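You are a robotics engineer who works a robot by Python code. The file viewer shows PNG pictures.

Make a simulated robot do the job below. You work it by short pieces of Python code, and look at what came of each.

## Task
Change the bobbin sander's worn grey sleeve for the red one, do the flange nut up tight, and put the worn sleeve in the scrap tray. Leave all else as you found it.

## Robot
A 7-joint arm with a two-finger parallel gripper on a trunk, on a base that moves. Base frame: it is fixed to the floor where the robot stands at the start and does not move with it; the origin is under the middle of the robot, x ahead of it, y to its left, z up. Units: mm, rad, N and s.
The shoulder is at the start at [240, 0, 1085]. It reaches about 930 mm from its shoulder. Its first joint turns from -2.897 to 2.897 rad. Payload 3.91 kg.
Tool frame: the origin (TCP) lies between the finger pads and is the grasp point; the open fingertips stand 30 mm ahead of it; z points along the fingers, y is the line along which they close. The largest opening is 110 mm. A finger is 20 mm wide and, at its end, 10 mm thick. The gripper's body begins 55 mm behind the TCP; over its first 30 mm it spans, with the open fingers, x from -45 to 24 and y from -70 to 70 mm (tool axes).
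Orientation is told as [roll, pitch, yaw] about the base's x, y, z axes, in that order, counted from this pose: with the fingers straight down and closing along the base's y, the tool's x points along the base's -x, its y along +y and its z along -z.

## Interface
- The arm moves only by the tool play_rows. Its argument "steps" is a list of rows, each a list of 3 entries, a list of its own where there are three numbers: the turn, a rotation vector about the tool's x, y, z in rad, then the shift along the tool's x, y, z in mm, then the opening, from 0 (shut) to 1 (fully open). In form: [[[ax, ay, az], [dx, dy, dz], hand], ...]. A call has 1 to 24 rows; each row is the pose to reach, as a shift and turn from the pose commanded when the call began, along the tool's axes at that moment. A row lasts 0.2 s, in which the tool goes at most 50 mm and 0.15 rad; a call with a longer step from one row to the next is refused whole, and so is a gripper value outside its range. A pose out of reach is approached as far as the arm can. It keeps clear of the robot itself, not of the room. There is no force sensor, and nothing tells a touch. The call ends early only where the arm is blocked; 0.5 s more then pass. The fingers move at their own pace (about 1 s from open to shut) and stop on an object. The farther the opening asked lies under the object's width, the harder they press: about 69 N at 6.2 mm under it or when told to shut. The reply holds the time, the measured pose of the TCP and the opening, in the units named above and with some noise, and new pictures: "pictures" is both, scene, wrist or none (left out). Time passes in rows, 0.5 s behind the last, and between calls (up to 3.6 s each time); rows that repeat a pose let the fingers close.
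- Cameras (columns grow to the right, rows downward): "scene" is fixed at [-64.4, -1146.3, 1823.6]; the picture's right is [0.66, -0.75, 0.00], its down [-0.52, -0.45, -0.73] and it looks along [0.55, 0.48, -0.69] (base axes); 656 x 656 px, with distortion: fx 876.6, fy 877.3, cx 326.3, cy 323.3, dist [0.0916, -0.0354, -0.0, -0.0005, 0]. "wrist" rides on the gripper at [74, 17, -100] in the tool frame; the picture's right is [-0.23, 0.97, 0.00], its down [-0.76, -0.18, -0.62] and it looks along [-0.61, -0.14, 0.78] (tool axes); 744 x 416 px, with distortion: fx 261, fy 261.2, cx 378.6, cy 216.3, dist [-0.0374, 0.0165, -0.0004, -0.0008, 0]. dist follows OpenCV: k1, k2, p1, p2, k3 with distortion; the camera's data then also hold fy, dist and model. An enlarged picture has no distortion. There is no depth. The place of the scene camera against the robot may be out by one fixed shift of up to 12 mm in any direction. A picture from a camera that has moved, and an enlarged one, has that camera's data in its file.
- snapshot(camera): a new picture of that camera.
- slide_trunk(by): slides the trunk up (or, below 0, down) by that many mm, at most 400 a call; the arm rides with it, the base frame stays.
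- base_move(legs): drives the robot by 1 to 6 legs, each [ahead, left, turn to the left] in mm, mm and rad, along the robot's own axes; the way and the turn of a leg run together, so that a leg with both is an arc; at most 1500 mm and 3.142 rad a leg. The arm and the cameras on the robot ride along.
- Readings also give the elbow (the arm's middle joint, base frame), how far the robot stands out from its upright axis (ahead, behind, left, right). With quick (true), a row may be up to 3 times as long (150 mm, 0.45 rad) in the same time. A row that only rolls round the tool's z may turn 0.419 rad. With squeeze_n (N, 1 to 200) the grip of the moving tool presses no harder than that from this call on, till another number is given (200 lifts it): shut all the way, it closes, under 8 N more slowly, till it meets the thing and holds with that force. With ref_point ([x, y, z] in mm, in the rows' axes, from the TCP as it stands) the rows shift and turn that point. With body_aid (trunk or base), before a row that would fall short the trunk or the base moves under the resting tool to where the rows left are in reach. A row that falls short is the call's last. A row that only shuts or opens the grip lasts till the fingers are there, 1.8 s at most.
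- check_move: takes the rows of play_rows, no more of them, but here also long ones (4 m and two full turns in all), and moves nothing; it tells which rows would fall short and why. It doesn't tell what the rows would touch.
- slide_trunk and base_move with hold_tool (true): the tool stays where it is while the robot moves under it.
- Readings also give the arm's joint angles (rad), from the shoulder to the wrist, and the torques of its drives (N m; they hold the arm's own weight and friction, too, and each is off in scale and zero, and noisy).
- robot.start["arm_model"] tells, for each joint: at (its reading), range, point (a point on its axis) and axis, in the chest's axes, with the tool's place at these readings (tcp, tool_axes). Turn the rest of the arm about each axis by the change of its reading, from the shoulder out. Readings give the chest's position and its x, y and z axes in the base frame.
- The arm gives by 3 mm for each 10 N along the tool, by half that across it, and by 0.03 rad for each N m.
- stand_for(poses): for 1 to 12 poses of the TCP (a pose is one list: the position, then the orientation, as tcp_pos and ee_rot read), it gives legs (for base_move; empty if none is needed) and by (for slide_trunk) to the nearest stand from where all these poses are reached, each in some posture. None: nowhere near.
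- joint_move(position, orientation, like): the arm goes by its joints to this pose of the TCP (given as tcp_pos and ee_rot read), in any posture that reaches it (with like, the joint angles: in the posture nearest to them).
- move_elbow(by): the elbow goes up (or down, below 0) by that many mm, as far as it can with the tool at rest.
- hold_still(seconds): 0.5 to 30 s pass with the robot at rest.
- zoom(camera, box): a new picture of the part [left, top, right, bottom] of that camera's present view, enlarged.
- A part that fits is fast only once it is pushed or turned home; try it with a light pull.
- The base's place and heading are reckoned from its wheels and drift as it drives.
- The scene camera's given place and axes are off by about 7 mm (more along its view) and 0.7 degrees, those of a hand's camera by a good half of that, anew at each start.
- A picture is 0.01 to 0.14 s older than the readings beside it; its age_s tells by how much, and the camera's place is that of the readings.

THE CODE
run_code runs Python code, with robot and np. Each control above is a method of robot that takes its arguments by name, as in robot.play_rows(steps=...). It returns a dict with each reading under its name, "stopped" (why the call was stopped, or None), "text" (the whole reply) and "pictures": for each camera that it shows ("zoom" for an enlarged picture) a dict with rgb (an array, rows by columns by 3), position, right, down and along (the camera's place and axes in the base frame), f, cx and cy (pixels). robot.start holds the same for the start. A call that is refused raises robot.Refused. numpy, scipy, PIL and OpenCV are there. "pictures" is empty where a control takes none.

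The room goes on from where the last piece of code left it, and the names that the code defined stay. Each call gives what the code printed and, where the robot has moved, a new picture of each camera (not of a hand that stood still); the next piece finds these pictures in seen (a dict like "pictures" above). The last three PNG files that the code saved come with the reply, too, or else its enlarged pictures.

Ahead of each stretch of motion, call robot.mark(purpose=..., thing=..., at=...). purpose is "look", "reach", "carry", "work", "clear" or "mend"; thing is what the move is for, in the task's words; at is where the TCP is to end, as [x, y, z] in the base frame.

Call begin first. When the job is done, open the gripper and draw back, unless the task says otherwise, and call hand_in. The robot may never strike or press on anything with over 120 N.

Request:
begin()

```text
The code runs in /workdir/runs/start0.
t: 0.0
tcp_pos: [425.8, -297.1, 1234.7]
ee_rot: [0.001, 0.001, -0.001]
gripper_width: 109.9
joint angles: [-0.077, 2.047, 0.915, 1.815, 0.883, 1.998, 1.082]
joint torques: [-0.64, 12.09, -5.84, -2.73, -0.03, -0.18, -0.06]
elbow: [552.8, -1.9, 1270.1]
trunk travel left (down, up): [-600.0, 82.0]
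robot x, y, heading: [0.5, -1.6, 0.0]
stands out: [627.0, 340.0, 340.0, 368.0]
chest position: [140.0, 0.2, 1085.1]
chest axes: [[1.0, 0.0, 0.0], [0.0, 1.0, 0.0], [0.0, 0.0, 1.0]]
at 0 s; pictures: scene, wrist
```

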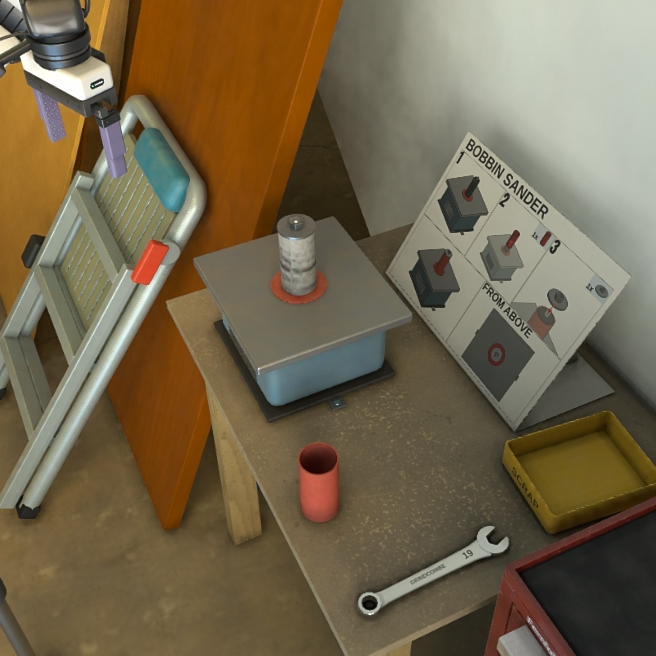

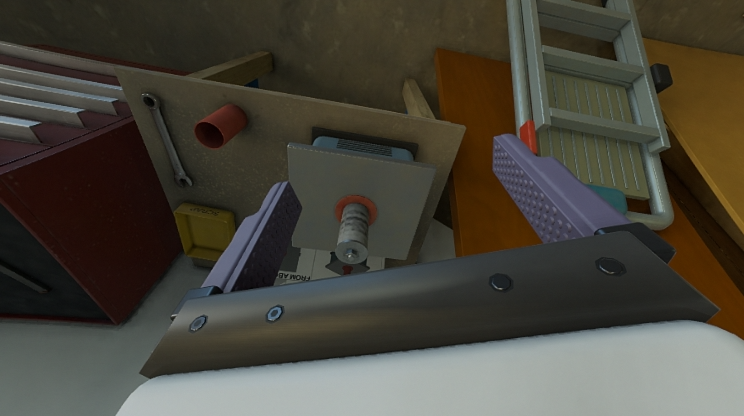

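```python
from PIL import Image
import json
print({k:(v if k not in('pictures',) else None) for k,v in robot.start.items()})
for c,p in robot.start['pictures'].items():
    print(c,{k:v for k,v in p.items() if k!='rgb'})
z1=robot.zoom(camera='scene',box=[380,120,640,440])
z2=robot.zoom(camera='scene',box=[240,195,350,315])
z3=robot.zoom(camera='wrist',box=[310,180,400,280])
for i,z in enumerate([z1,z2,z3]):
    p=z['pictures']['zoom']
    print({k:v for k,v in p.items() if k!='rgb'},p['rgb'].shape)
    Image.fromarray(p['rgb']).save(f'z{i}.png')
```

```text
{'stopped': None, 'text': 't: 0.0\ntcp_pos: [425.8, -297.1, 1234.7]\nee_rot: [0.001, 0.001, -0.001]\ngripper_width: 109.9\njoint angles: [-0.077, 2.047, 0.915, 1.815, 0.883, 1.998, 1.082]\njoint torques: [-0.64, 12.09, -5.84, -2.73, -0.03, -0.18, -0.06]\nelbow: [552.8, -1.9, 1270.1]\ntrunk travel left (down, up): [-600.0, 82.0]\nrobot x, y, heading: [0.5, -1.6, 0.0]\nstands out: [627.0, 340.0, 340.0, 368.0]\nchest position: [140.0, 0.2, 1085.1]\nchest axes: [[1.0, 0.0, 0.0], [0.0, 1.0, 0.0], [0.0, 0.0, 1.0]]', 't': 0.0, 'tcp_pos': [425.8, -297.1, 1234.7], 'ee_rot': [0.001, 0.001, -0.001], 'gripper_width': 109.9, 'joint angles': [-0.077, 2.047, 0.915, 1.815, 0.883, 1.998, 1.082], 'joint torques': [-0.64, 12.09, -5.84, -2.73, -0.03, -0.18, -0.06], 'elbow': [552.8, -1.9, 1270.1], 'trunk travel left (down, up)': [-600.0, 82.0], 'robot x, y, heading': [0.5, -1.6, 0.0], 'stands out': [627.0, 340.0, 340.0, 368.0], 'chest position': [140.0, 0.2, 1085.1], 'chest axes': [[1.0, 0.0, 0.0], [0.0, 1.0, 0.0], [0.0, 0.0, 1.0]], 'pictures': None, 'arm_model': {'at': [-0.07662, 2.04797, 0.91368, 1.81567, 0.88349, 1.9984, 1.08263], 'range': [[-2.86234, 2.86234], [-1.15192, 2.16421], [-2.56563, 2.56563], [0.03491, 2.56563], [-2.86234, 2.86234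], [-2.00713, 2.00713], [-3.00197, 3.00197]], 'point': [[100.0, 0.0, 100.0], [100.0, 0.0, 0.0], [195.7, 7.3, 49.6], [411.1, -4.1, 184.5], [390.3, -101.3, 252.7], [285.7, -297.9, 354.3], [285.7, -297.9, 284.3]], 'axis': [[0.0, 0.0, -1.0], [0.0765, -0.9971, 0.0], [0.8857, 0.068, 0.4593], [0.4094, -0.5811, -0.7033], [-0.4273, -0.8032, 0.415], [0.8828, -0.4697, -0.0002], [-0.0004, -0.0003, -1.0]], 'slides': [False, False, False, False, False, False, False], 'tcp': [285.7, -298.0, 149.3], 'tool_axes': [[-1.0, 0.0007, 0.0004], [0.0007, 1.0, -0.0003], [-0.0004, -0.0003, -1.0]]}}
scene {'position': array([  -64.4, -1146.3,  1823.6]), 'right': array([ 0.6603, -0.751 ,  0.    ]), 'down': array([-0.5166, -0.4543, -0.7257]), 'along': array([ 0.545 ,  0.4792, -0.688 ]), 'f': 876.6, 'cx': 326.3, 'cy': 323.3, 'fy': 877.3, 'dist': array([ 0.0916, -0.0354, -0.    , -0.0005,  0.    ]), 'model': 'radial', 'age_s': 0.031}
wrist {'position': array([ 353.5, -282.5, 1334.3]), 'right': array([2.283e-01, 9.736e-01, 4.000e-04]), 'down': array([ 0.7614, -0.1788,  0.6232]), 'along': array([ 0.6068, -0.142 , -0.782 ]), 'f': 261.0, 'cx': 378.6, 'cy': 216.3, 'fy': 261.2, 'dist': array([-0.0374,  0.0165, -0.0004, -0.0008,  0.    ]), 'model': 'radial', 'age_s': 0.039}
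{'position': array([  -64.4, -1146.3,  1823.6]), 'right': array([ 0.6603, -0.751 ,  0.    ]), 'down': array([-0.5166, -0.4543, -0.7257]), 'along': array([ 0.545 ,  0.4792, -0.688 ]), 'f': 1805.6, 'cx': -27.6, 'cy': 416.2, 'age_s': 0.031} (656, 656, 3)
{'position': array([  -64.4, -1146.3,  1823.6]), 'right': array([ 0.6603, -0.751 ,  0.    ]), 'down': array([-0.5166, -0.4543, -0.7257]), 'along': array([ 0.545 ,  0.4792, -0.688 ]), 'f': 4806.7, 'cx': 499.4, 'cy': 701.4, 'age_s': 0.031} (656, 656, 3)
{'position': array([ 353.5, -282.5, 1334.3]), 'right': array([2.283e-01, 9.736e-01, 4.000e-04]), 'down': array([ 0.7614, -0.1788,  0.6232]), 'along': array([ 0.6068, -0.142 , -0.782 ]), 'f': 1084.6, 'cx': 470.4, 'cy': 151.1, 'age_s': 0.039} (417, 744, 3)
at 0 s; pictures: z0.png, z1.png, z2.png
```

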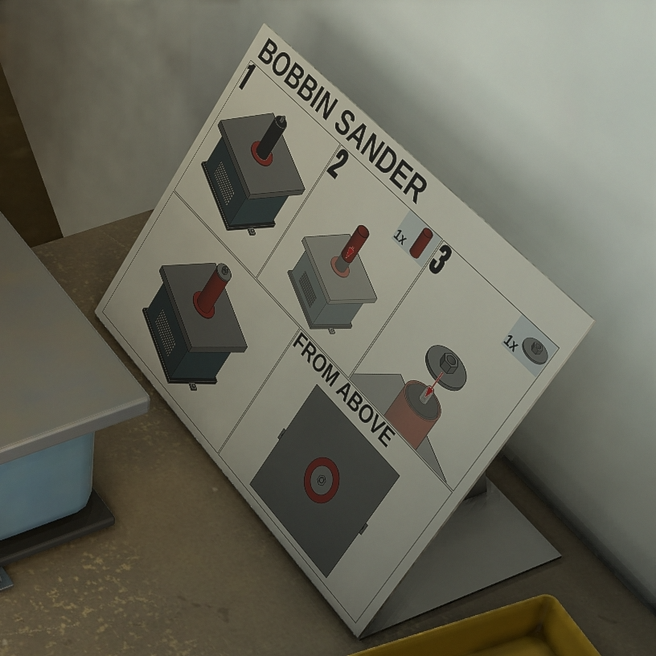

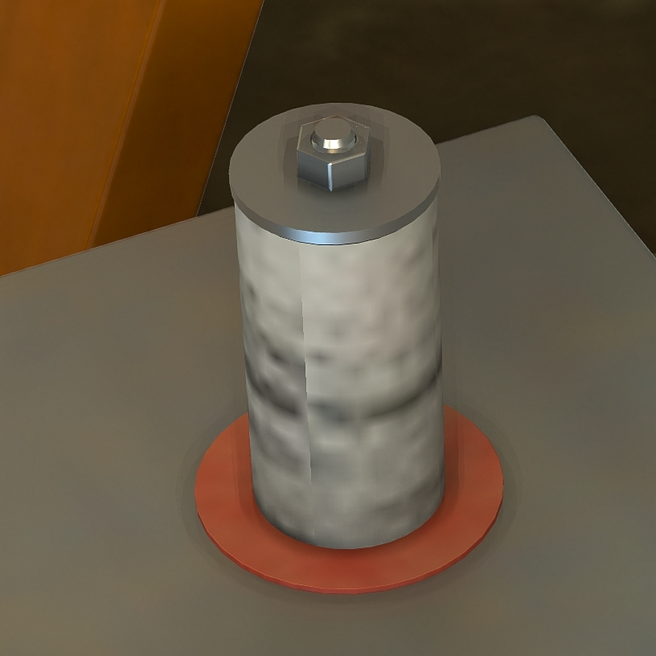

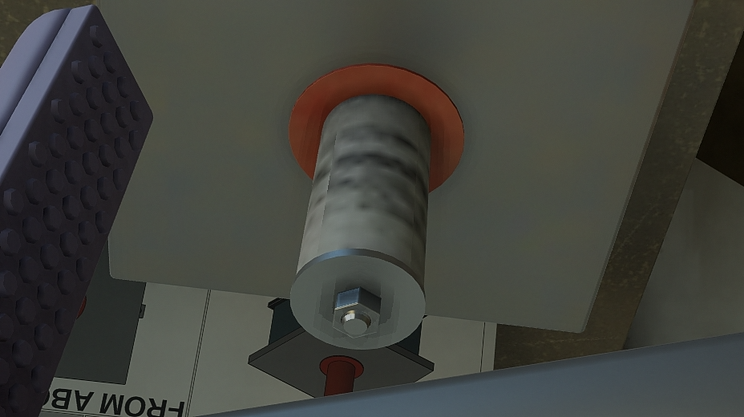

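```python
Z={}
def zm(name,cam,box):
    z=robot.zoom(camera=cam,box=box); p=z['pictures']['zoom']; Z[name]=p
    Image.fromarray(p['rgb']).save(f'{name}.png'); return p
zm('card3','scene',[510,255,620,365])
zm('card1','scene',[430,160,540,270])
zm('wrench','scene',[345,485,525,665-9])
```

```text
at 0 s; pictures: card3.png, card1.png, wrench.png
```

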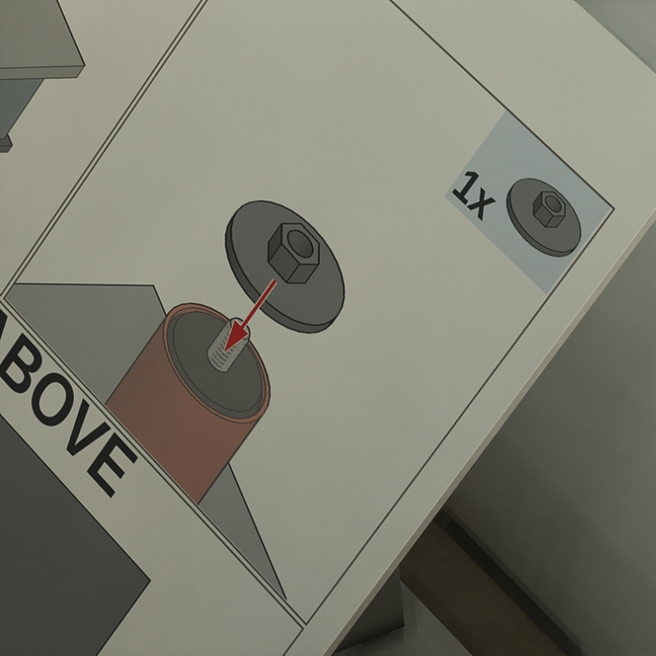

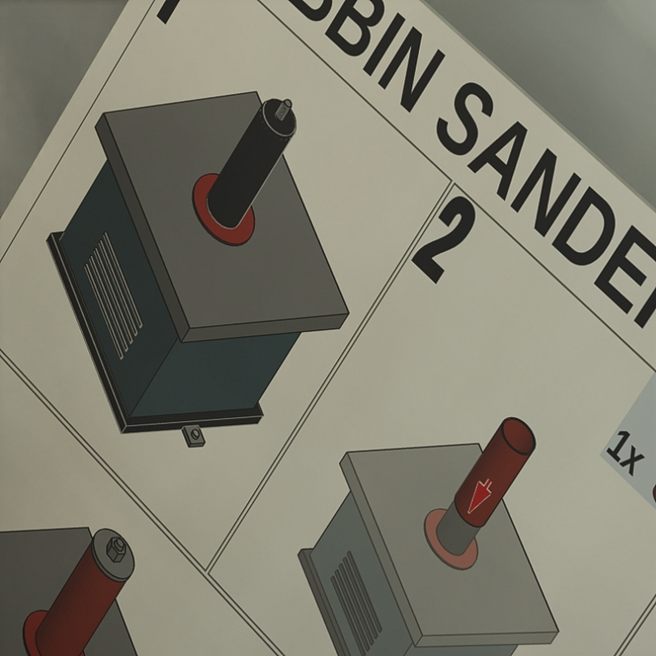

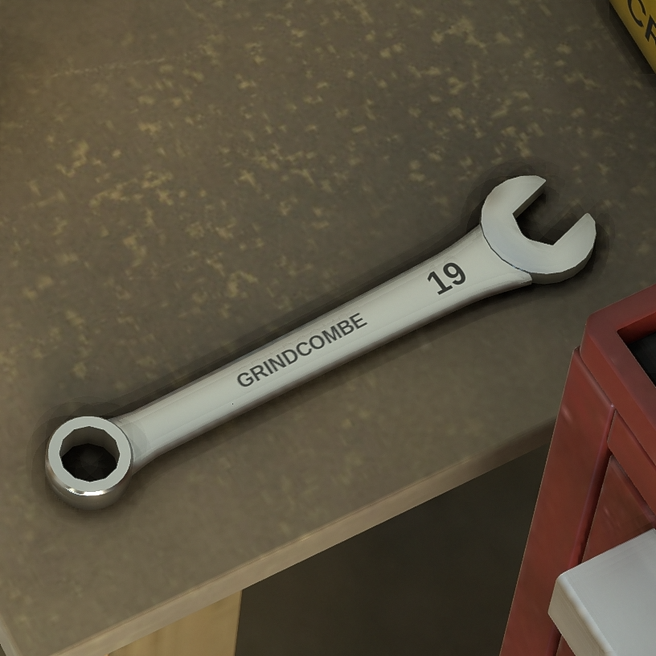

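```python
zm('s_nut','scene',[266,195,326,255])
zm('w_nut','wrist',[322,235,382,269])
zm('s_red','scene',[265,428,375,538])
```

```text
at 0 s; pictures: s_nut.png, w_nut.png, s_red.png
```

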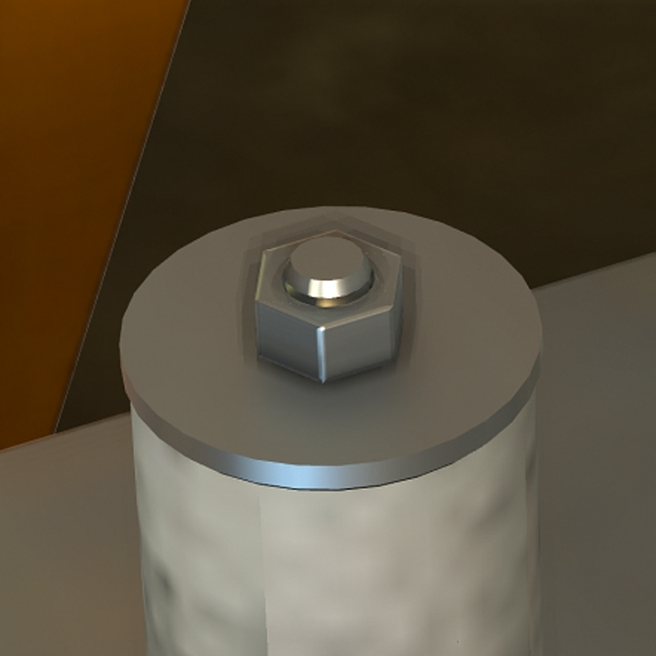

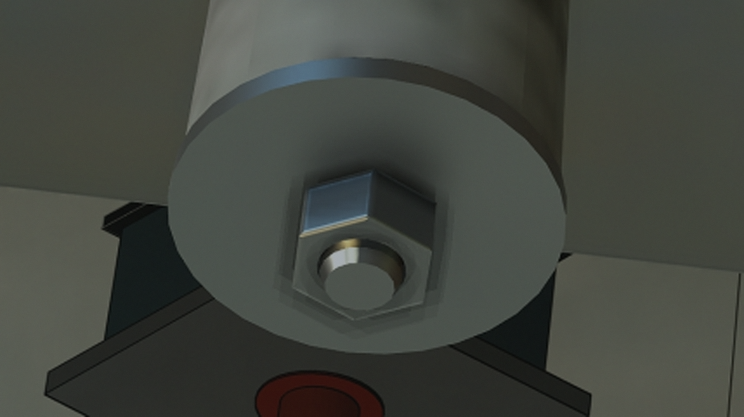

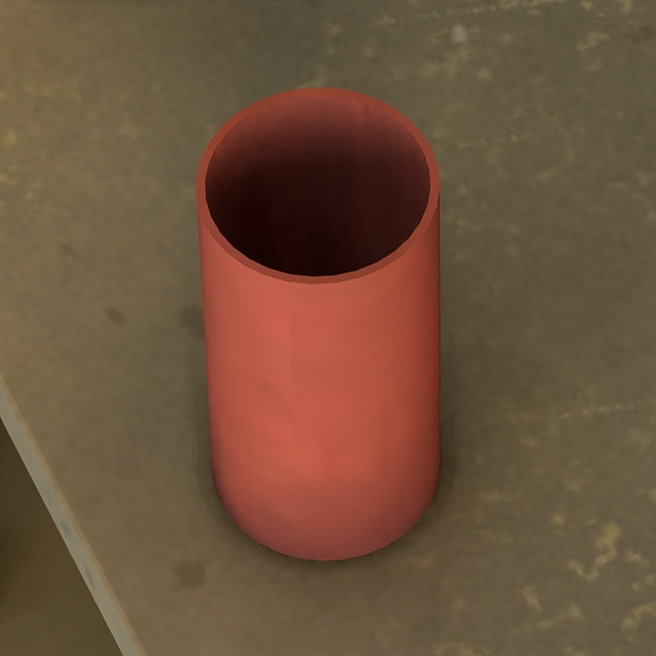

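```python
zm('w_red','wrist',[165,90,275,160])
zm('w_tray','wrist',[120,180,280,280])
zm('s_tray','scene',[490,390,656,556])
```

```text
at 0 s; pictures: w_red.png, w_tray.png, s_tray.png
```

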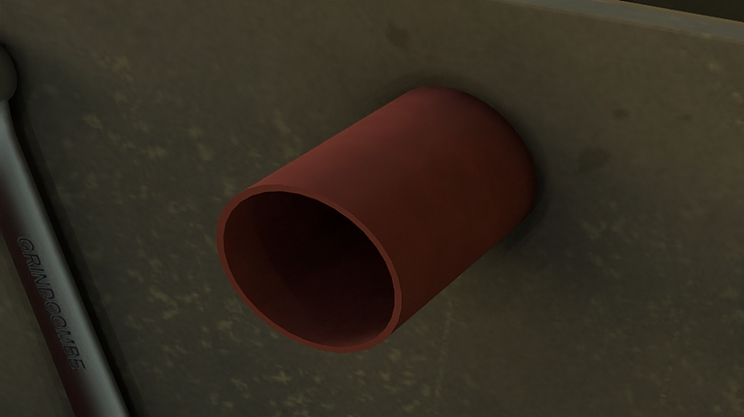

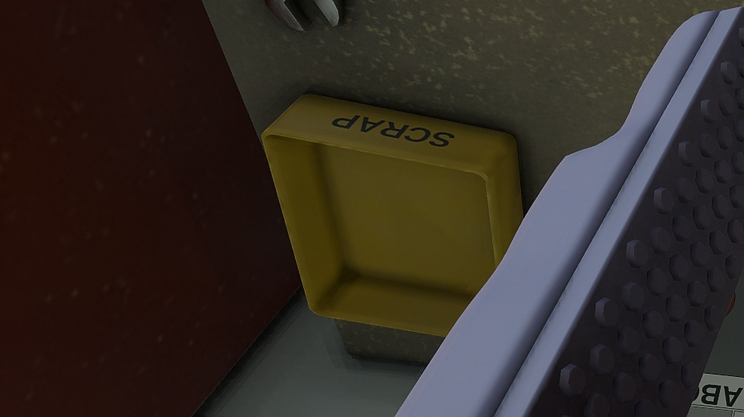

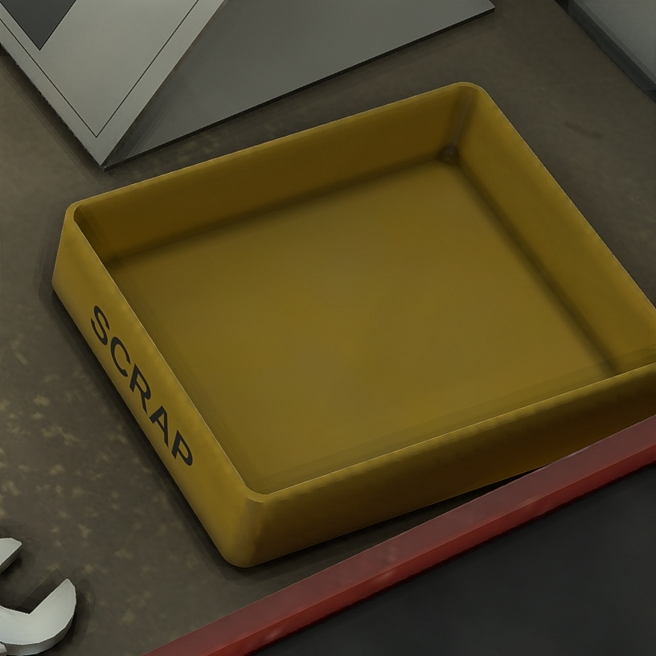

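```python
import cv2
from scipy.spatial.transform import Rotation as Rot
from scipy.optimize import least_squares
np.set_printoptions(precision=3,suppress=True,linewidth=150)
def ray(p,u,v):
    fy=p.get('fy',p['f'])
    if 'dist' in p and p['dist'] is not None:
        K=np.array([[p['f'],0,p['cx']],[0,fy,p['cy']],[0,0,1.]])
        x,y=cv2.undistortPoints(np.array([[[u,v]]],float),K,np.array(p['dist'],float))[0,0]
    else: x,y=(u-p['cx'])/p['f'],(v-p['cy'])/fy
    d=np.array(p['along'])+x*np.array(p['right'])+y*np.array(p['down'])
    return np.array(p['position'],float),d/np.linalg.norm(d)
def proj(p,X):
    X=np.atleast_2d(X)-np.array(p['position'])
    x=X@p['right']/(X@p['along']); y=X@p['down']/(X@p['along'])
    if 'dist' in p and p['dist'] is not None:
        k1,k2,p1,p2,k3=p['dist']; r2=x*x+y*y; g=1+k1*r2+k2*r2*r2+k3*r2**3
        x,y=x*g+2*p1*x*y+p2*(r2+2*x*x), y*g+p1*(r2+2*y*y)+2*p2*x*y
    return np.c_[p['cx']+p['f']*x,p['cy']+p.get('fy',p['f'])*y]
def tri(*obs):
    A=np.zeros((3,3));b=np.zeros(3);rs=[]
    for p,u,v in obs:
        o,d=ray(p,u,v);M=np.eye(3)-np.outer(d,d);A+=M;b+=M@o;rs.append((o,d))
    X=np.linalg.solve(A,b)
    return X,[round(float(np.linalg.norm(np.cross(X-o,d))),2) for o,d in rs]
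def onz(p,u,v,z):
    o,d=ray(p,u,v);return o+d*(z-o[2])/d[2]
S0=robot.start['pictures']['scene'];W0=robot.start['pictures']['wrist']
print('stud top',tri((Z['s_nut'],328,258),(Z['w_nut'],360,286)))
print('flange c',tri((Z['s_nut'],331,334),(Z['w_nut'],367,215)))
print('red top',tri((Z['s_red'],318,185),(Z['w_red'],309,268)))
print('wrench ring',tri((Z['wrench'],89,452),(W0,148,101)))
print('tray near right corner',tri((Z['s_tray'],255,497),(Z['w_tray'],265,134)))
print('table corner',tri((S0,166,301),(W0,466,126)))
print('table corner2',tri((S0,350,668),(W0,116,66)))
print('sander top corners',tri((S0,194,258),(W0,436,168)),tri((S0,258,371),(W0,288,144)),tri((S0,411,314),(W0,292,246)),tri((S0,335,217),(W0,406,260)))
```

```text
stud top (array([ 694.484, -410.963, 1022.95 ]), [12.97, 12.97])
flange c (array([ 694.012, -410.882, 1009.785]), [13.47, 13.47])
red top (array([ 473.428, -643.507,  858.478]), [15.01, 15.01])
wrench ring (array([ 399.5  , -796.571,  761.829]), [15.45, 15.45])
tray near right corner (array([ 652.694, -918.468,  792.168]), [14.7, 14.7])
table corner (array([ 616.181, -141.474,  751.98 ]), [18.16, 18.16])
table corner2 (array([ 327.693, -826.308,  738.916]), [13.24, 13.24])
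sander top corners (array([ 625.626, -232.535,  893.244]), [16.39, 16.39]) (array([ 515.138, -489.286,  890.979]), [15.18, 15.18]) (array([ 754.488, -590.122,  894.935]), [14.53, 14.53]) (array([ 880.372, -329.119,  881.538]), [13.37, 13.37])
at 0 s; pictures: none, as the robot has not moved
```

```python
for i in range(5):
    r=robot.snapshot(camera='wrist'); p=r['pictures']['wrist']
    print(r.get('tcp_pos'),r.get('ee_rot'),r.get('robot x, y, heading'),p['position'],p['right'],p['down'],p['along'])
print(r['text'])
zm('s_fing','scene',[20,70,140,190])
zm('w_fl','wrist',[230,160,330,216])
zm('w_fr','wrist',[470,120,570,176])
```

```text
None None None [ 353.5 -282.5 1334.3] [0.228 0.974 0.   ] [ 0.761 -0.179  0.623] [ 0.607 -0.142 -0.782]
None None None [ 353.5 -282.5 1334.3] [0.228 0.974 0.   ] [ 0.761 -0.179  0.623] [ 0.607 -0.142 -0.782]
None None None [ 353.5 -282.5 1334.3] [0.228 0.974 0.   ] [ 0.761 -0.179  0.623] [ 0.607 -0.142 -0.782]
None None None [ 353.5 -282.5 1334.3] [0.228 0.974 0.   ] [ 0.761 -0.179  0.623] [ 0.607 -0.142 -0.782]
None None None [ 353.5 -282.5 1334.3] [0.228 0.974 0.   ] [ 0.761 -0.179  0.623] [ 0.607 -0.142 -0.782]
taken
at 0 s; pictures: s_fing.png, w_fl.png, w_fr.png
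```

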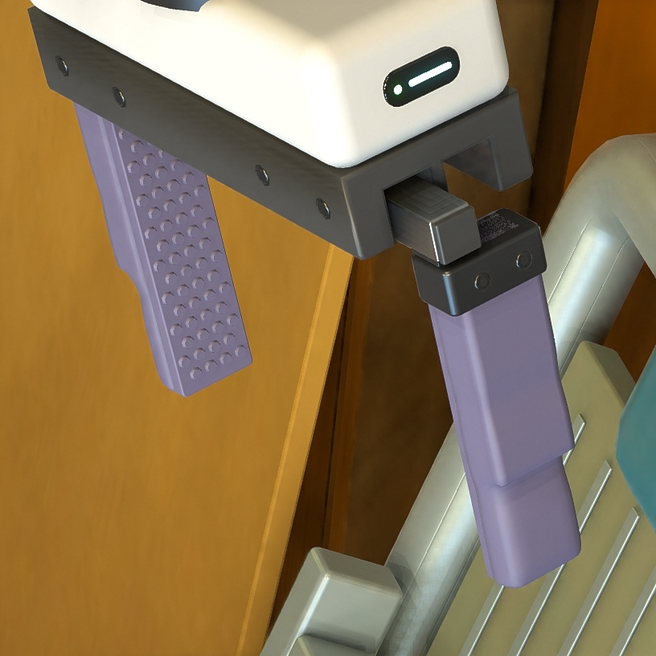

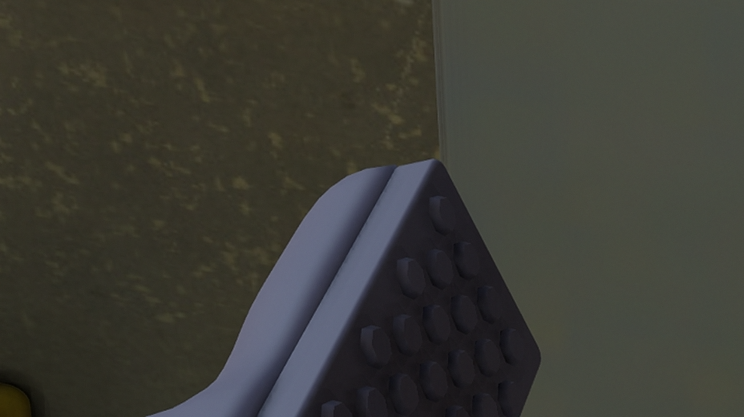

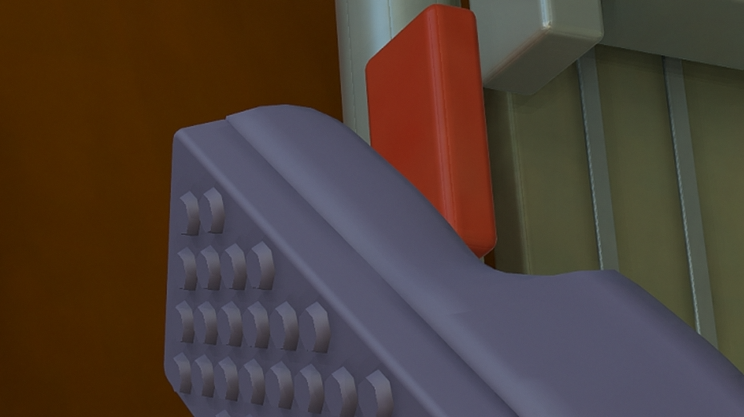

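```python
R0=np.diag([-1.,1,-1])
def Rtool(rpy): return Rot.from_euler('xyz',rpy).as_matrix()@R0
T0=np.array(robot.start['tcp_pos']);Rt0=Rtool(robot.start['ee_rot'])
def tool(x,y,z): return T0+Rt0@np.array([x,y,z],float)
print('wrist left', proj(Z['w_fl'],[tool(10,-55,30),tool(-10,-55,30)]),'obs (438,157),(542,355)')
print('wrist right',proj(Z['w_fr'],[tool(10,55,30),tool(-10,55,30)]),'obs (173,130),(164,372)')
print('scene',proj(Z['s_fing'],[tool(10,55,30),tool(-10,55,30),tool(10,-65,30),tool(-10,-65,30)]),'obs (186,397),(253,364),(505,590),(582,553)')
am=robot.start['arm_model']
print(np.array(am['tcp'])+robot.start['chest position'])
print(Rt0.T@(W0['position']-T0), Rt0.T@W0['right'],Rt0.T@W0['down'],Rt0.T@W0['along'])
```

```text
wrist left [[412.649 148.175]
 [518.559 349.287]] obs (438,157),(542,355)
wrist right [[ 92.203 136.274]
 [ 87.895 380.527]] obs (173,130),(164,372)
scene [[108.183 475.997]
 [179.783 440.641]
 [433.499 675.831]
 [505.629 636.555]] obs (186,397),(253,364),(505,590),(582,553)
[ 425.7 -297.8 1234.4]
[ 72.414  14.627 -99.513] [-0.227  0.974  0.   ] [-0.761 -0.177 -0.624] [-0.608 -0.142  0.781]
at 0 s; pictures: none, as the robot has not moved
```

```python
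def corr_scene(p,d):
    q=dict(p);R=Rot.from_rotvec(d[:3]).as_matrix()
    for k in('right','down','along'):q[k]=R@np.array(p[k])
    q['position']=np.array(p['position'])+d[3:6];return q
def corr_wrist(p,d):
    # d in the camera's own axes
    q=dict(p);C=np.c_[p['right'],p['down'],p['along']];R=C@Rot.from_rotvec(d[:3]).as_matrix()
    q['right'],q['down'],q['along']=R.T
    q['position']=np.array(p['position'])+C@d[3:6];return q
pairs={'stud':[('s',Z['s_nut'],328,258),('w',Z['w_nut'],360,286)],
'flange':[('s',Z['s_nut'],331,334),('w',Z['w_nut'],367,215)],
'red':[('s',Z['s_red'],318,185),('w',Z['w_red'],309,268)],
'ring':[('s',Z['wrench'],89,452),('w',W0,148,101)],
'tray':[('s',Z['s_tray'],255,497),('w',Z['w_tray'],265,134)],
'tc1':[('s',S0,166,301),('w',W0,466,126)],
'sa':[('s',S0,194,258),('w',W0,436,168)],'sb':[('s',S0,258,371),('w',W0,288,144)],'sc':[('s',S0,411,314),('w',W0,292,246)],'sd':[('s',S0,335,217),('w',W0,406,260)]}
names=list(pairs)
X0=np.array([tri(*[o[1:] for o in pairs[n]])[0] for n in names])
def res(x):
    ds,dw,g=x[:6],x[6:12],x[12];P=x[13:].reshape(-1,3);r=[]
    cc=lambda t,p: corr_scene(p,ds) if t=='s' else corr_wrist(p,dw)
    for n,X in zip(names,P):
        for t,p,u,v in pairs[n]:
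            s=1.0 if p['f']<1000 else 3
            r+=list((proj(cc(t,p),X)[0]-[u,v])/s)
    for t,p,X,uv in [('w',Z['w_fl'],(10,-55-g,30),(438,157)),('w',Z['w_fl'],(-10,-55-g,30),(542,355)),('w',Z['w_fr'],(10,55+g,30),(173,130)),('w',Z['w_fr'],(-10,55+g,30),(164,372)),
        ('s',Z['s_fing'],(10,55+g,30),(186,397)),('s',Z['s_fing'],(-10,55+g,30),(253,364)),('s',Z['s_fing'],(10,-65,30),(505,590)),('s',Z['s_fing'],(-10,-65,30),(582,553))]:
        r+=list((proj(cc(t,p),tool(*X))[0]-uv)/5)
    r+=list(ds[:3]/0.01)+list(ds[3:]/10)+list(dw[:3]/0.006)+list(dw[3:]/3)+[g/2]
    d=dict(zip(names,P));zs=np.array([d[k][2] for k in('sa','sb','sc','sd')]);r+=list((zs-zs.mean())/1)
    r+=list((d['stud']-d['flange'])[:2]/0.5)
    return np.array(r)
sol=least_squares(res,np.r_[np.zeros(13),X0.ravel()],x_scale=np.r_[[.01]*3,[5]*3,[.01]*3,[5]*4,[5]*X0.size])
ds,dw=sol.x[:6],sol.x[6:12];print(ds,dw,sol.x[12],sol.cost)
for n,X in zip(names,sol.x[13:].reshape(-1,3)):print(n,X)
print(sol.fun)
```

```text
[  0.003   0.016   0.004 -13.024  -7.739  -1.825] [ 0.    -0.002  0.001 -3.405 -0.416  2.233] 1.0977302634570851 9.631377543358923
stud [ 675.653 -412.213 1020.678]
flange [ 675.579 -412.17  1007.274]
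red [ 460.341 -645.919  848.466]
ring [ 385.551 -800.797  750.639]
tray [ 638.552 -920.389  782.623]
tc1 [ 604.348 -138.912  737.898]
sa [ 611.64  -233.291  885.47 ]
sb [ 501.153 -491.017  884.644]
sc [ 740.067 -589.696  885.797]
sd [ 852.217 -334.387  885.089]
[ 0.068 -0.467 -0.158 -0.537  0.066  0.173  0.086  0.212 -0.225  0.186 -0.009  0.398 -0.188  0.131 -0.029  0.426  0.095 -0.12  -0.026 -0.283 -0.394
  0.287 -0.04   0.587  0.058  0.769  0.495  0.382 -0.541 -0.759 -0.918  0.38   0.45   0.67   1.034 -0.474 -0.08  -0.651 -0.53  -0.409 -0.178 -0.709
  0.192  0.318  0.139 -0.498 -0.198  0.936 -0.524  0.162  0.086 -0.294  1.046  0.493 -0.23   0.074  0.338  1.577  0.387 -1.302 -0.774 -0.182  0.006
 -0.319  0.222 -1.135 -0.139  0.744  0.549  0.22  -0.606  0.547 -0.161  0.148 -0.086]
at 0 s; pictures: none, as the robot has not moved
```

```python
cs=lambda p:corr_scene(p,ds); cw=lambda p:corr_wrist(p,dw)
Sc=cs(S0);Wc=cw(W0)
zt=738
print('flange dia',np.linalg.norm(onz(cs(Z['s_nut']),120,335,1007.3)-onz(cs(Z['s_nut']),542,335,1007.3)))
hexp=[(262,251),(337,229),(401,256),(394,304),(322,326),(256,300)]
H=np.array([onz(cs(Z['s_nut']),u,v,1017.5) for u,v in hexp]);c=H.mean(0);print(c,np.linalg.norm(H-c,axis=1),np.degrees(np.arctan2(*(H-c)[:,[1,0]].T)))
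print('hex corner top/bottom',tri((cs(Z['s_nut']),256,300),(cw(Z['w_nut']),368,217)),tri((cs(Z['s_nut']),259,356),(cw(Z['w_nut']),372,170)))
print('red dia',np.linalg.norm(onz(cs(Z['s_red']),196,187,848.5)-onz(cs(Z['s_red']),440,187,848.5)),np.linalg.norm(onz(cs(Z['s_red']),206,187,848.5)-onz(cs(Z['s_red']),430,187,848.5)))
for z in (730,735,740):print('red bottom front',z,np.linalg.norm((onz(cs(Z['s_red']),326,560,z)-[460.3,-645.9,0])[:2]))
print('tray rim',[onz(cs(Z['s_tray']),u,v,782.6) for u,v in[(70,205),(470,80),(255,497)]], onz(cw(Z['w_tray']),312,314,782.6))
print('wrench',onz(cs(Z['wrench']),89,452,750),onz(cs(Z['wrench']),552,214,746))
print('table',[onz(Sc,u,v,zt) for u,v in[(166,301),(345,655),(378,655),(495,598),(412,224)]])
print('cabinet',tri((Sc,510,567),(Wc,133,117)))
print('card',[onz(Sc,u,v,zt) for u,v in[(386,273),(515,431),(614,392)]])
for cam,box,n in[('scene',[470,480,656,656],'cab'),('wrist',[0,30,250,330],'wcab')]: zm(n,cam,box)
```

```text
flange dia 58.35222124295031
[ 675.138 -412.576 1017.5  ] [11.185 11.    10.907 10.95  10.848 10.982] [  98.218   36.956  -23.017  -82.253 -141.851  157.899]
hex corner top/bottom (array([ 665.439, -408.173, 1017.431]), [0.3, 0.3]) (array([ 665.349, -408.358, 1008.045]), [0.42, 0.42])
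red dia 56.28838960131232 51.67458603248921
red bottom front 730 23.069010117521618
red bottom front 735 26.350101733666587
red bottom front 740 29.631530528696896
tray rim [array([ 704.76 , -800.962,  782.6  ]), array([ 857.357, -883.63 ,  782.6  ]), array([ 638.336, -920.406,  782.6  ])] [  793.786 -1008.165   782.6  ]
wrench [ 386.08  -800.649  750.   ] [ 581.241 -870.014  746.   ]
table [array([ 605.211, -138.985,  738.   ]), array([ 315.797, -818.648,  738.   ]), array([ 343.381, -850.042,  738.   ]), array([ 506.342, -917.692,  738.   ]), array([1079.471, -340.002,  738.   ])]
cabinet (array([ 465.639, -896.387,  766.013]), [70.23, 70.23])
card [array([ 928.474, -394.562,  738.   ]), array([ 764.238, -784.386,  738.   ]), array([ 937.685, -859.646,  738.   ])]
at 0 s; pictures: cab.png, wcab.png
```

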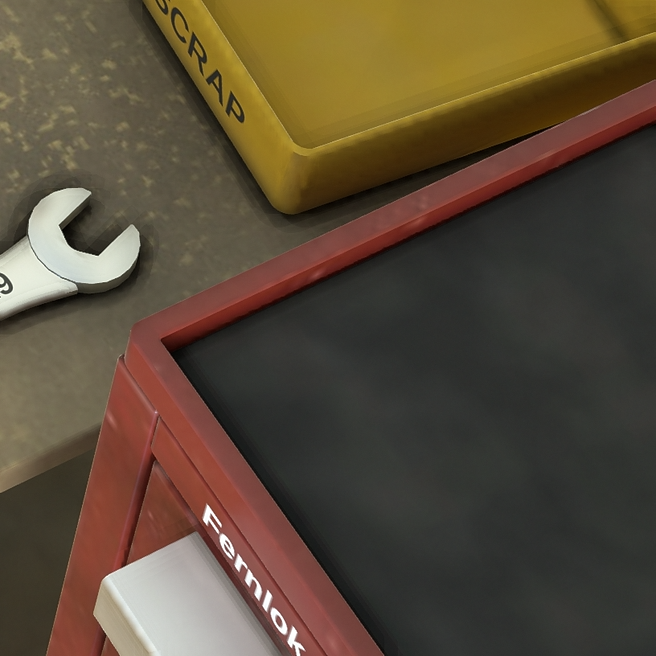

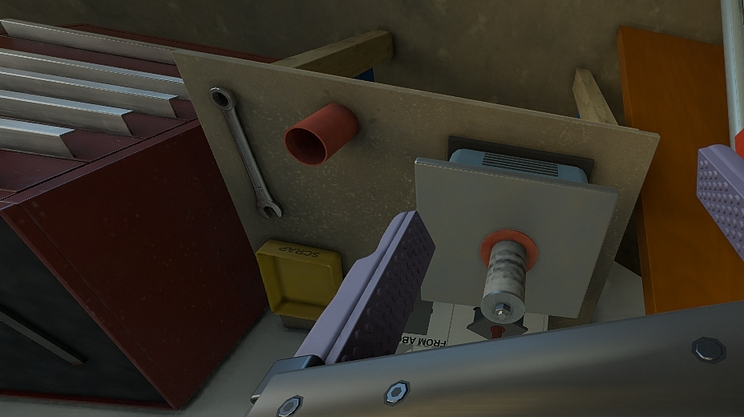

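```python
Xc,e=tri((cs(Z['cab']),135,325),(cw(Z['wcab']),0,207));print(Xc,e)
print(onz(cw(Z['wcab']),177,410,Xc[2]),onz(Sc,655,497,Xc[2]),onz(Sc,556,655,Xc[2]))
print('drawer handle',tri((cs(Z['cab']),103,580),(cw(Z['wcab']),60,133)))
poses=[[675,-412,1040,0,0,-0.4],[675,-412,1170,0,0,-0.4],[460,-646,850,0,0,-0.4],[748,-903,860,0,0,-0.4],[470,-830,770,0,0,-0.4]]
try:
    r=robot.stand_for(poses=poses);print(r)
except Exception as ex:print(ex)
print(robot.start['arm_model'])
```

```text
[ 419.171 -956.423  967.542] [4.06, 4.06]
[  844.508 -1141.      967.542] [  608.694 -1033.654   967.542] [  371.592 -1046.118   967.542]
drawer handle (array([ 384.917, -969.717,  851.716]), [19.9, 19.9])
{'stopped': None, 'text': 'legs: [[225.0, -375.0, 0.0]]\nby: -100.0', 'legs': [[225.0, -375.0, 0.0]], 'by': -100.0, 'pictures': {}}
{'at': [-0.07662, 2.04797, 0.91368, 1.81567, 0.88349, 1.9984, 1.08263], 'range': [[-2.86234, 2.86234], [-1.15192, 2.16421], [-2.56563, 2.56563], [0.03491, 2.56563], [-2.86234, 2.86234], [-2.00713, 2.00713], [-3.00197, 3.00197]], 'point': [[100.0, 0.0, 100.0], [100.0, 0.0, 0.0], [195.7, 7.3, 49.6], [411.1, -4.1, 184.5], [390.3, -101.3, 252.7], [285.7, -297.9, 354.3], [285.7, -297.9, 284.3]], 'axis': [[0.0, 0.0, -1.0], [0.0765, -0.9971, 0.0], [0.8857, 0.068, 0.4593], [0.4094, -0.5811, -0.7033], [-0.4273, -0.8032, 0.415], [0.8828, -0.4697, -0.0002], [-0.0004, -0.0003, -1.0]], 'slides': [False, False, False, False, False, False, False], 'tcp': [285.7, -298.0, 149.3], 'tool_axes': [[-1.0, 0.0007, 0.0004], [0.0007, 1.0, -0.0003], [-0.0004, -0.0003, -1.0]]}
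at 0 s; pictures: scene, wrist
```

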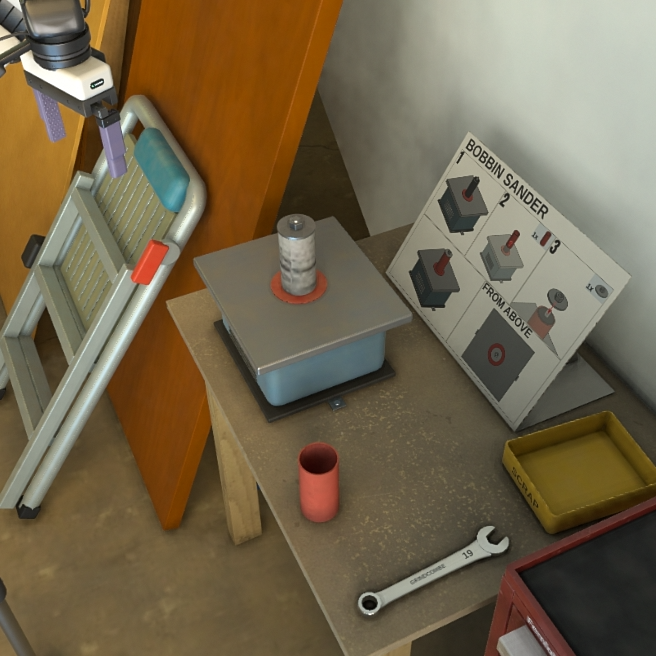

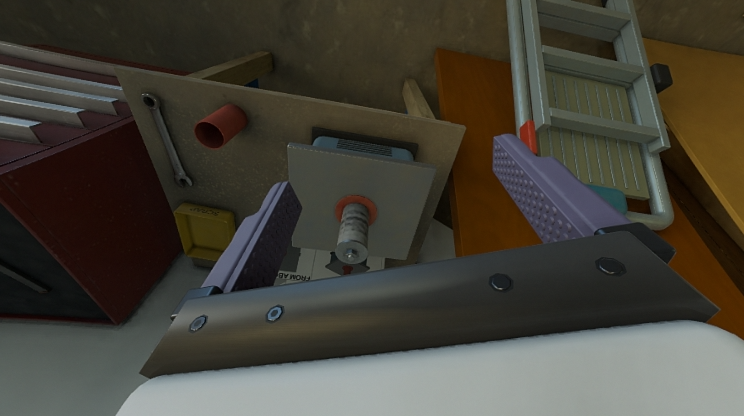

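```python
zm('floor','scene',[0,356,300,656])
for uv in[(28,515),(0,395),(172,528),(240,543)]:print(uv,onz(Sc,*uv,0))
for z in(100,200,300,400):print(z,onz(Sc,5,590,z),onz(Sc,34,655,z))
# arm model
am=robot.start['arm_model'];QA=np.array(am['at']);PT=np.array(am['point']);AX=np.array(am['axis']);AX/=np.linalg.norm(AX,axis=1)[:,None];RG=np.array(am['range'])
def fk(q):
    R=np.eye(3);t=np.zeros(3);pts=[]
    for i in range(7):
        pts.append(R@PT[i]+t)
        Ri=Rot.from_rotvec(AX[i]*(q[i]-QA[i])).as_matrix()
        t=t+R@(PT[i]-Ri@PT[i]);R=R@Ri
    return R@np.array(am['tcp'])+t,R@np.array(am['tool_axes']).T,np.array(pts)
def ik(X,Rt,base,zc,q0):
    Rb=Rot.from_euler('z',base[2]).as_matrix();ch=np.r_[base[:2],0]+Rb@[140,0,zc]
    Xc=Rb.T@(np.array(X)-ch);Rc=Rb.T@Rt
    def f(q):
        p,R,_=fk(q);return np.r_[p-Xc,200*Rot.from_matrix(R@Rc.T).as_rotvec(),0.5*(q-q0)]
    s=least_squares(f,np.clip(q0,RG[:,0]+1e-3,RG[:,1]-1e-3),bounds=(RG[:,0],RG[:,1]))
    return s.x,np.linalg.norm(s.fun[:6]),Rb@fk(s.x)[2][3]+ch
B=np.array([69,-323,-0.403]);q=QA.copy()
for nme,X in[('above',[675,-412,1170]),('nut',[675,-412,1040]),('tray',[735,-895,850]),('red',[460,-646,845]),('wrench',[470,-830,770])]:
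    q,e,el=ik(X,Rtool([0,0,-0.4]),B,1085,q);print(nme,q,round(e,1),el)
```

```text
(28, 515) [345.674 218.388   0.   ]
(0, 395) [521.75  604.235   0.   ]
(172, 528) [547.227 -74.177   0.   ]
(240, 543) [ 625.093 -227.238    0.   ]
100 [182.661  20.835 100.   ] [ 139.734 -146.679  100.   ]
200 [167.556 -47.401 200.   ] [ 127.121 -205.186  200.   ]
300 [ 152.45  -115.637  300.   ] [ 114.509 -263.693  300.   ]
400 [ 137.344 -183.873  400.   ] [ 101.896 -322.2    400.   ]
above [-1.41   1.863  0.979  1.878  1.069  2.007  2.468] 0.0 [ 495.688 -146.127 1207.477]
nut [-1.47   1.676  1.177  2.108  1.27   1.849  2.438] 0.0 [ 490.372 -120.5   1136.149]
tray [-0.123  1.492  1.529  1.081  1.659  1.57   2.182] 0.0 [ 625.018 -550.315 1058.309]
red [-0.743  1.452  1.662  2.52   1.714  1.615  1.359] 0.0 [ 638.18  -331.315 1039.267]
wrench [-0.245  1.349  1.712  1.946  1.829  1.523  1.416] 0.0 [ 630.081 -506.607 1001.182]
at 0 s; pictures: floor.png
```

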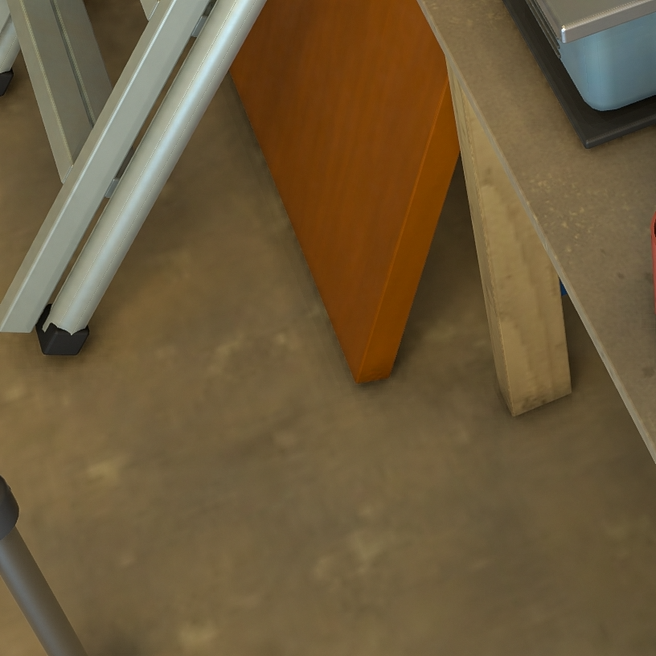

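```python
th=-0.403;V=np.array([[np.sin(th)/th,-(1-np.cos(th))/th],[(1-np.cos(th))/th,np.sin(th)/th]])
al=np.linalg.solve(V,[60,-325]);print(al)
LOG=[]
def show(r):
    LOG.append(r)
    print('t',r['t'],'tcp',r['tcp_pos'],'rot',r['ee_rot'],'w',r['gripper_width'],'stop',r['stopped'])
    print('  q',r['joint angles'],'tau',r['joint torques'],'elbow',r['elbow'],'chest',r['chest position'])
robot.mark(purpose='reach',thing='flange nut',at=[675,-412,1040])
r=robot.base_move(legs=[[float(al[0]),float(al[1]),th]]);print(r['text']);LOG.append(r)
```

```text
[ 124.673 -308.499]
t: 3.2
tcp_pos: [334.2, -767.2, 1233.5]
ee_rot: [0.0, -0.001, -0.406]
gripper_width: 109.9
joint angles: [-0.077, 2.047, 0.915, 1.815, 0.883, 1.998, 1.082]
joint torques: [-0.52, 11.97, -5.46, -2.79, 0.01, -0.17, -0.06]
elbow: [563.9, -545.7, 1268.8]
trunk travel left (down, up): [-600.0, 82.0]
robot x, y, heading: [58.7, -323.4, -0.406]
stands out: [627.0, 340.0, 340.0, 368.0]
chest position: [187.6, -379.9, 1085.0]
chest axes: [[0.9187, -0.3949, -0.0001], [0.3949, 0.9187, 0.0003], [0.0, -0.0004, 1.0]]
at 3 s; pictures: scene, wrist
```

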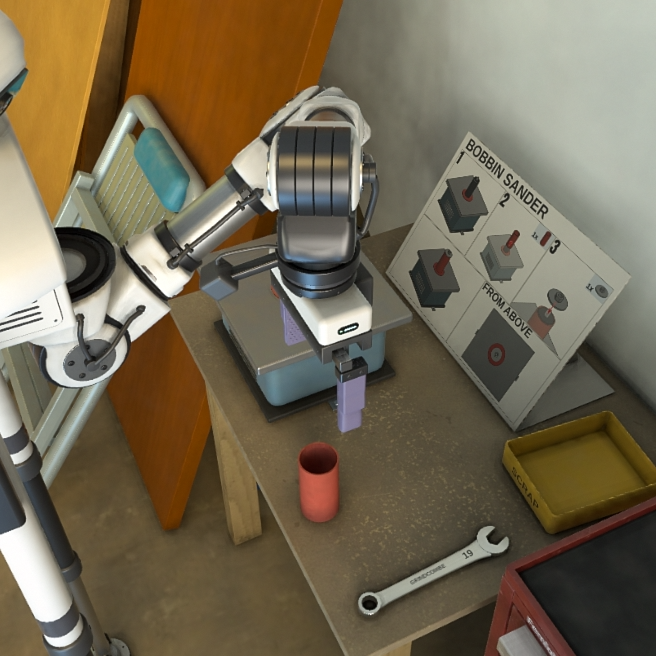

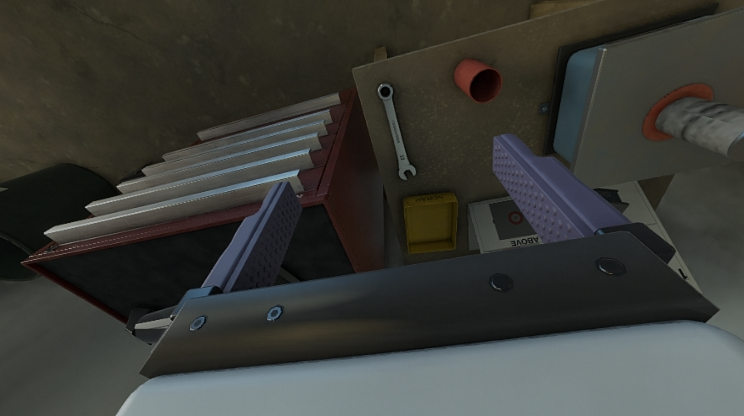

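```python
W1=seen['wrist'];S1=seen['scene'];r1=LOG[-1]
T1=np.array(r1['tcp_pos']);Rt1=Rtool(r1['ee_rot'])
print(Rt1.T@(W1['position']-T1), Rt1.T@W1['right'],Rt1.T@W1['down'],Rt1.T@W1['along'])
zm('w1_tray','wrist',[370,150,570,262])
zm('w1_a','wrist',[345,45,525,145])
zm('s1_fing','scene',[270,310,400,440])
```

```text
[  73.737   16.043 -101.074] [-0.228  0.974  0.   ] [-0.762 -0.178 -0.623] [-0.606 -0.142  0.782]
at 3 s; pictures: w1_tray.png, w1_a.png, s1_fing.png
```

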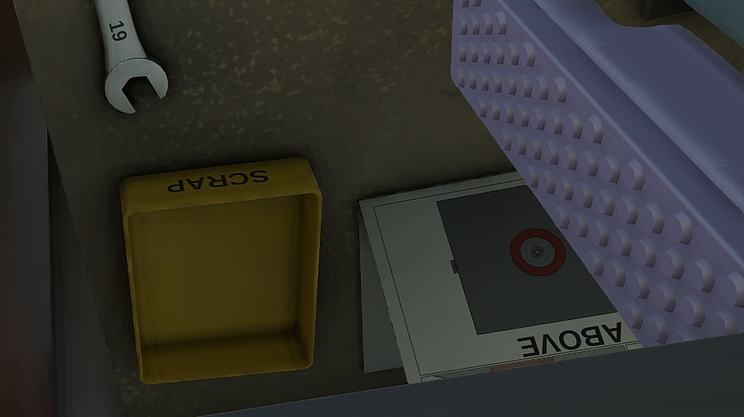

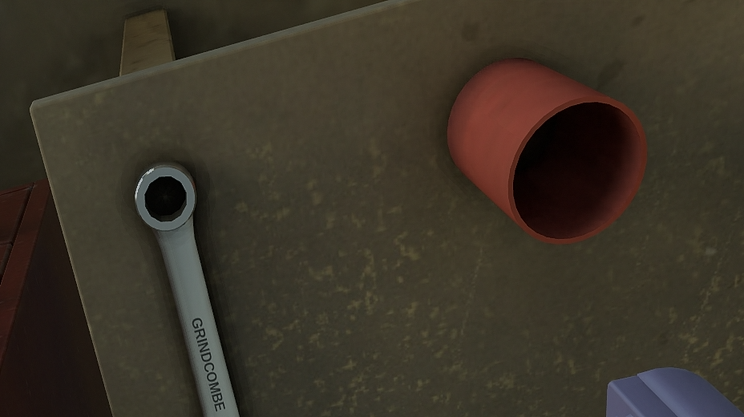

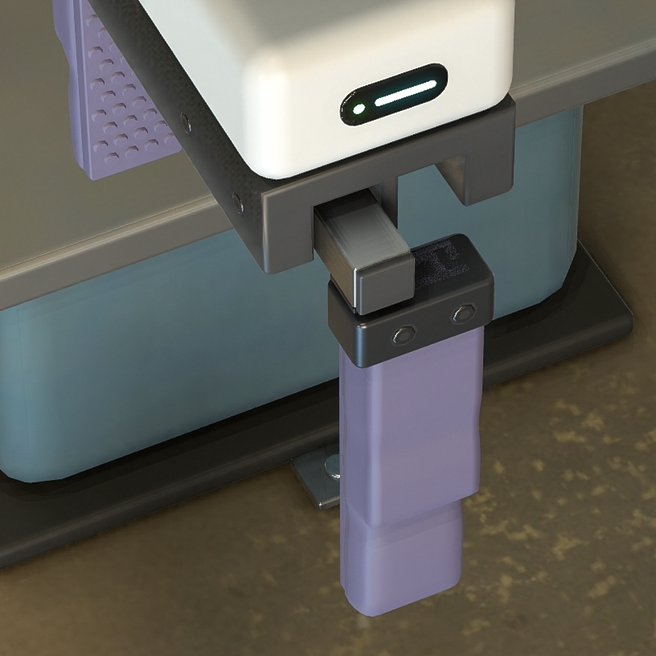

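```python
class C: pass
C.P=W1['position']-Rtool([0,0,-0.406])@np.array([74,17,-100.]);C.P=(C.P+T1)/2;C.R=Rtool([0,0,-0.406]);C.g=1.0;C.yaw=-0.406
print(C.P)
def Ry(yaw):return Rtool([0,0,yaw])
def rows_from(poses):
    return [[[float(a) for a in Rot.from_matrix(C.R.T@R).as_rotvec()],[float(a) for a in C.R.T@(P-C.P)],float(g)] for P,R,g in poses]
def play(poses,**kw):
    r=robot.play_rows(steps=rows_from(poses),**kw)
    C.P,C.R,C.g=np.array(poses[-1][0],float),poses[-1][1],poses[-1][2]
    show(r);print('  cmd',C.P,'d',np.array(r['tcp_pos'])-C.P,'drot',Rot.from_matrix(Rtool(r['ee_rot'])@C.R.T).as_rotvec())
    ex=[l for l in r['text'].split('\n') if l.split(':')[0] not in r]
    if ex:print('  ',ex)
    return r
def ease(n):
    s=np.arange(1,n+1)/n
    return 0.5*s+0.5*(3*s*s-2*s**3)
def path(pts,yaw=None,g=None,v=42,w=0.13,rnd=25,gspan=(0,1)):
    # polyline with rounded corners, eased, yaw and opening blended along it
    P=[C.P]+[np.array(p,float) for p in pts];D=[P[0]]
    for i in range(1,len(P)-1):
        a,b=P[i-1]-P[i],P[i+1]-P[i];k=min(rnd,0.5*np.linalg.norm(a),0.5*np.linalg.norm(b))
        A,Bq=P[i]+k*a/np.linalg.norm(a),P[i]+k*b/np.linalg.norm(b)
        D+=[(1-t)**2*A+2*t*(1-t)*P[i]+t*t*Bq for t in np.linspace(0,1,9)]
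    D=np.array(D+[P[-1]]);L=np.r_[0,np.cumsum(np.linalg.norm(np.diff(D,axis=0),axis=1)+1e-9)]
    yaw=C.yaw if yaw is None else yaw;g=C.g if g is None else g
    n=int(max(1,np.ceil(1.25*L[-1]/v),np.ceil(1.25*abs(yaw-C.yaw)/w)))
    out=[]
    for s in ease(n):
        u=np.clip((s-gspan[0])/(gspan[1]-gspan[0]),0,1)
        out.append((np.array([np.interp(s*L[-1],L,D[:,k]) for k in range(3)]),Ry(C.yaw+s*(yaw-C.yaw)),C.g+u*(g-C.g)))
    return out,yaw
def go(pts,yaw=None,g=None,v=45,w=0.14,rnd=25,gspan=(0,1),**kw):
    ps,y=path(pts,yaw,g,v,w,rnd,gspan);r=play(ps,**kw);C.yaw=y;return r
ps,y=path([[620,-470,1130]],-0.393,0.55,v=45)
print(len(ps),robot.check_move(steps=rows_from(ps))['text'])
```

```text
[ 334.085 -767.672 1234.   ]
12 every row is in reach
at 3 s; pictures: scene, wrist
```

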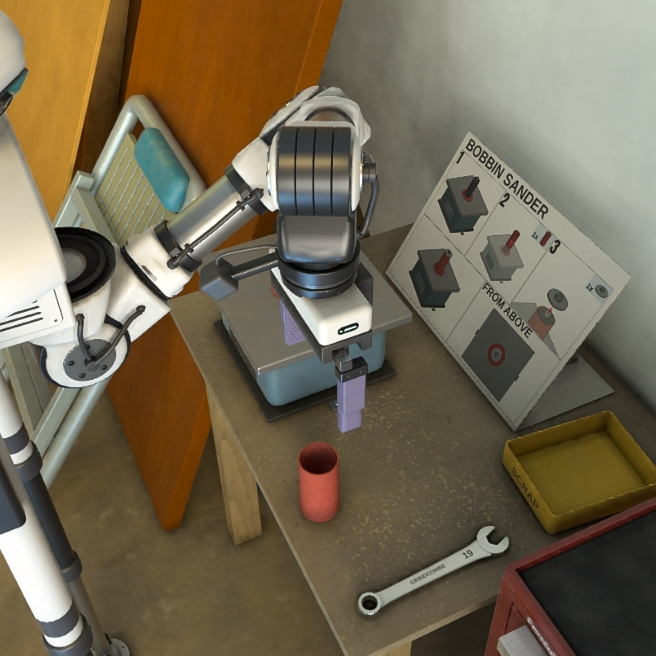

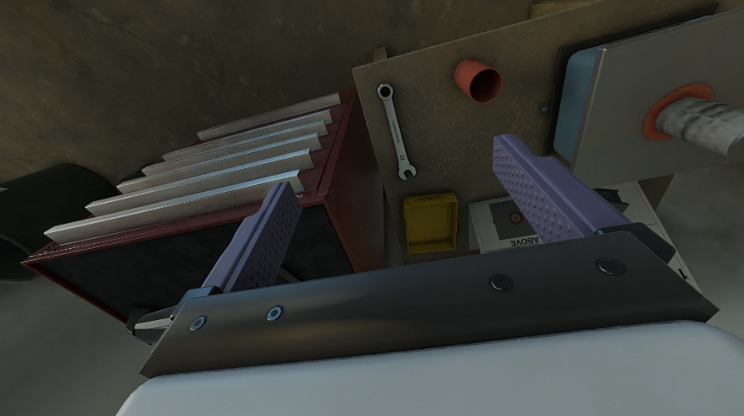

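```python
r=go([[625,-468,1125]],-0.393,0.5,pictures='both')
W2=r['pictures']['wrist'];r2=r
def zat(name,cam,X,half=40,p=None):
    p=p or robot.snapshot(camera=cam)['pictures'][cam]
    u,v=proj(cw(p) if cam=='wrist' else cs(p),X)[0]
    H,Wd=p['rgb'].shape[:2];hy=half*H/Wd
    u=np.clip(u,half,Wd-half);v=np.clip(v,hy,H-hy)
    return zm(name,cam,[int(round(u-half)),int(round(v-hy)),int(round(u+half)),int(round(v+hy))])
zat('w2_nut','wrist',[675,-412,1010],62);zat('w2_red','wrist',[460,-646,830],62);zat('s2','scene',C.P-[0,0,30],60)
```

```text
t 6.1 tcp [625.7, -464.8, 1125.7] rot [-0.004, 0.004, -0.398] w 55.1 stop None
  q [-1.398, 1.871, 1.026, 2.07, 1.019, 1.869, 2.29] tau [-0.05, 13.01, -6.14, -1.76, 0.03, -0.11, -0.1] elbow [489.7, -152.3, 1206.0] chest [189.0, -379.8, 1084.5]
  cmd [ 625. -468. 1125.] d [0.7 3.2 0.7] drot [-0.002  0.005 -0.005]
at 6 s; pictures: scene, wrist, w2_nut.png, w2_red.png, s2.png
```

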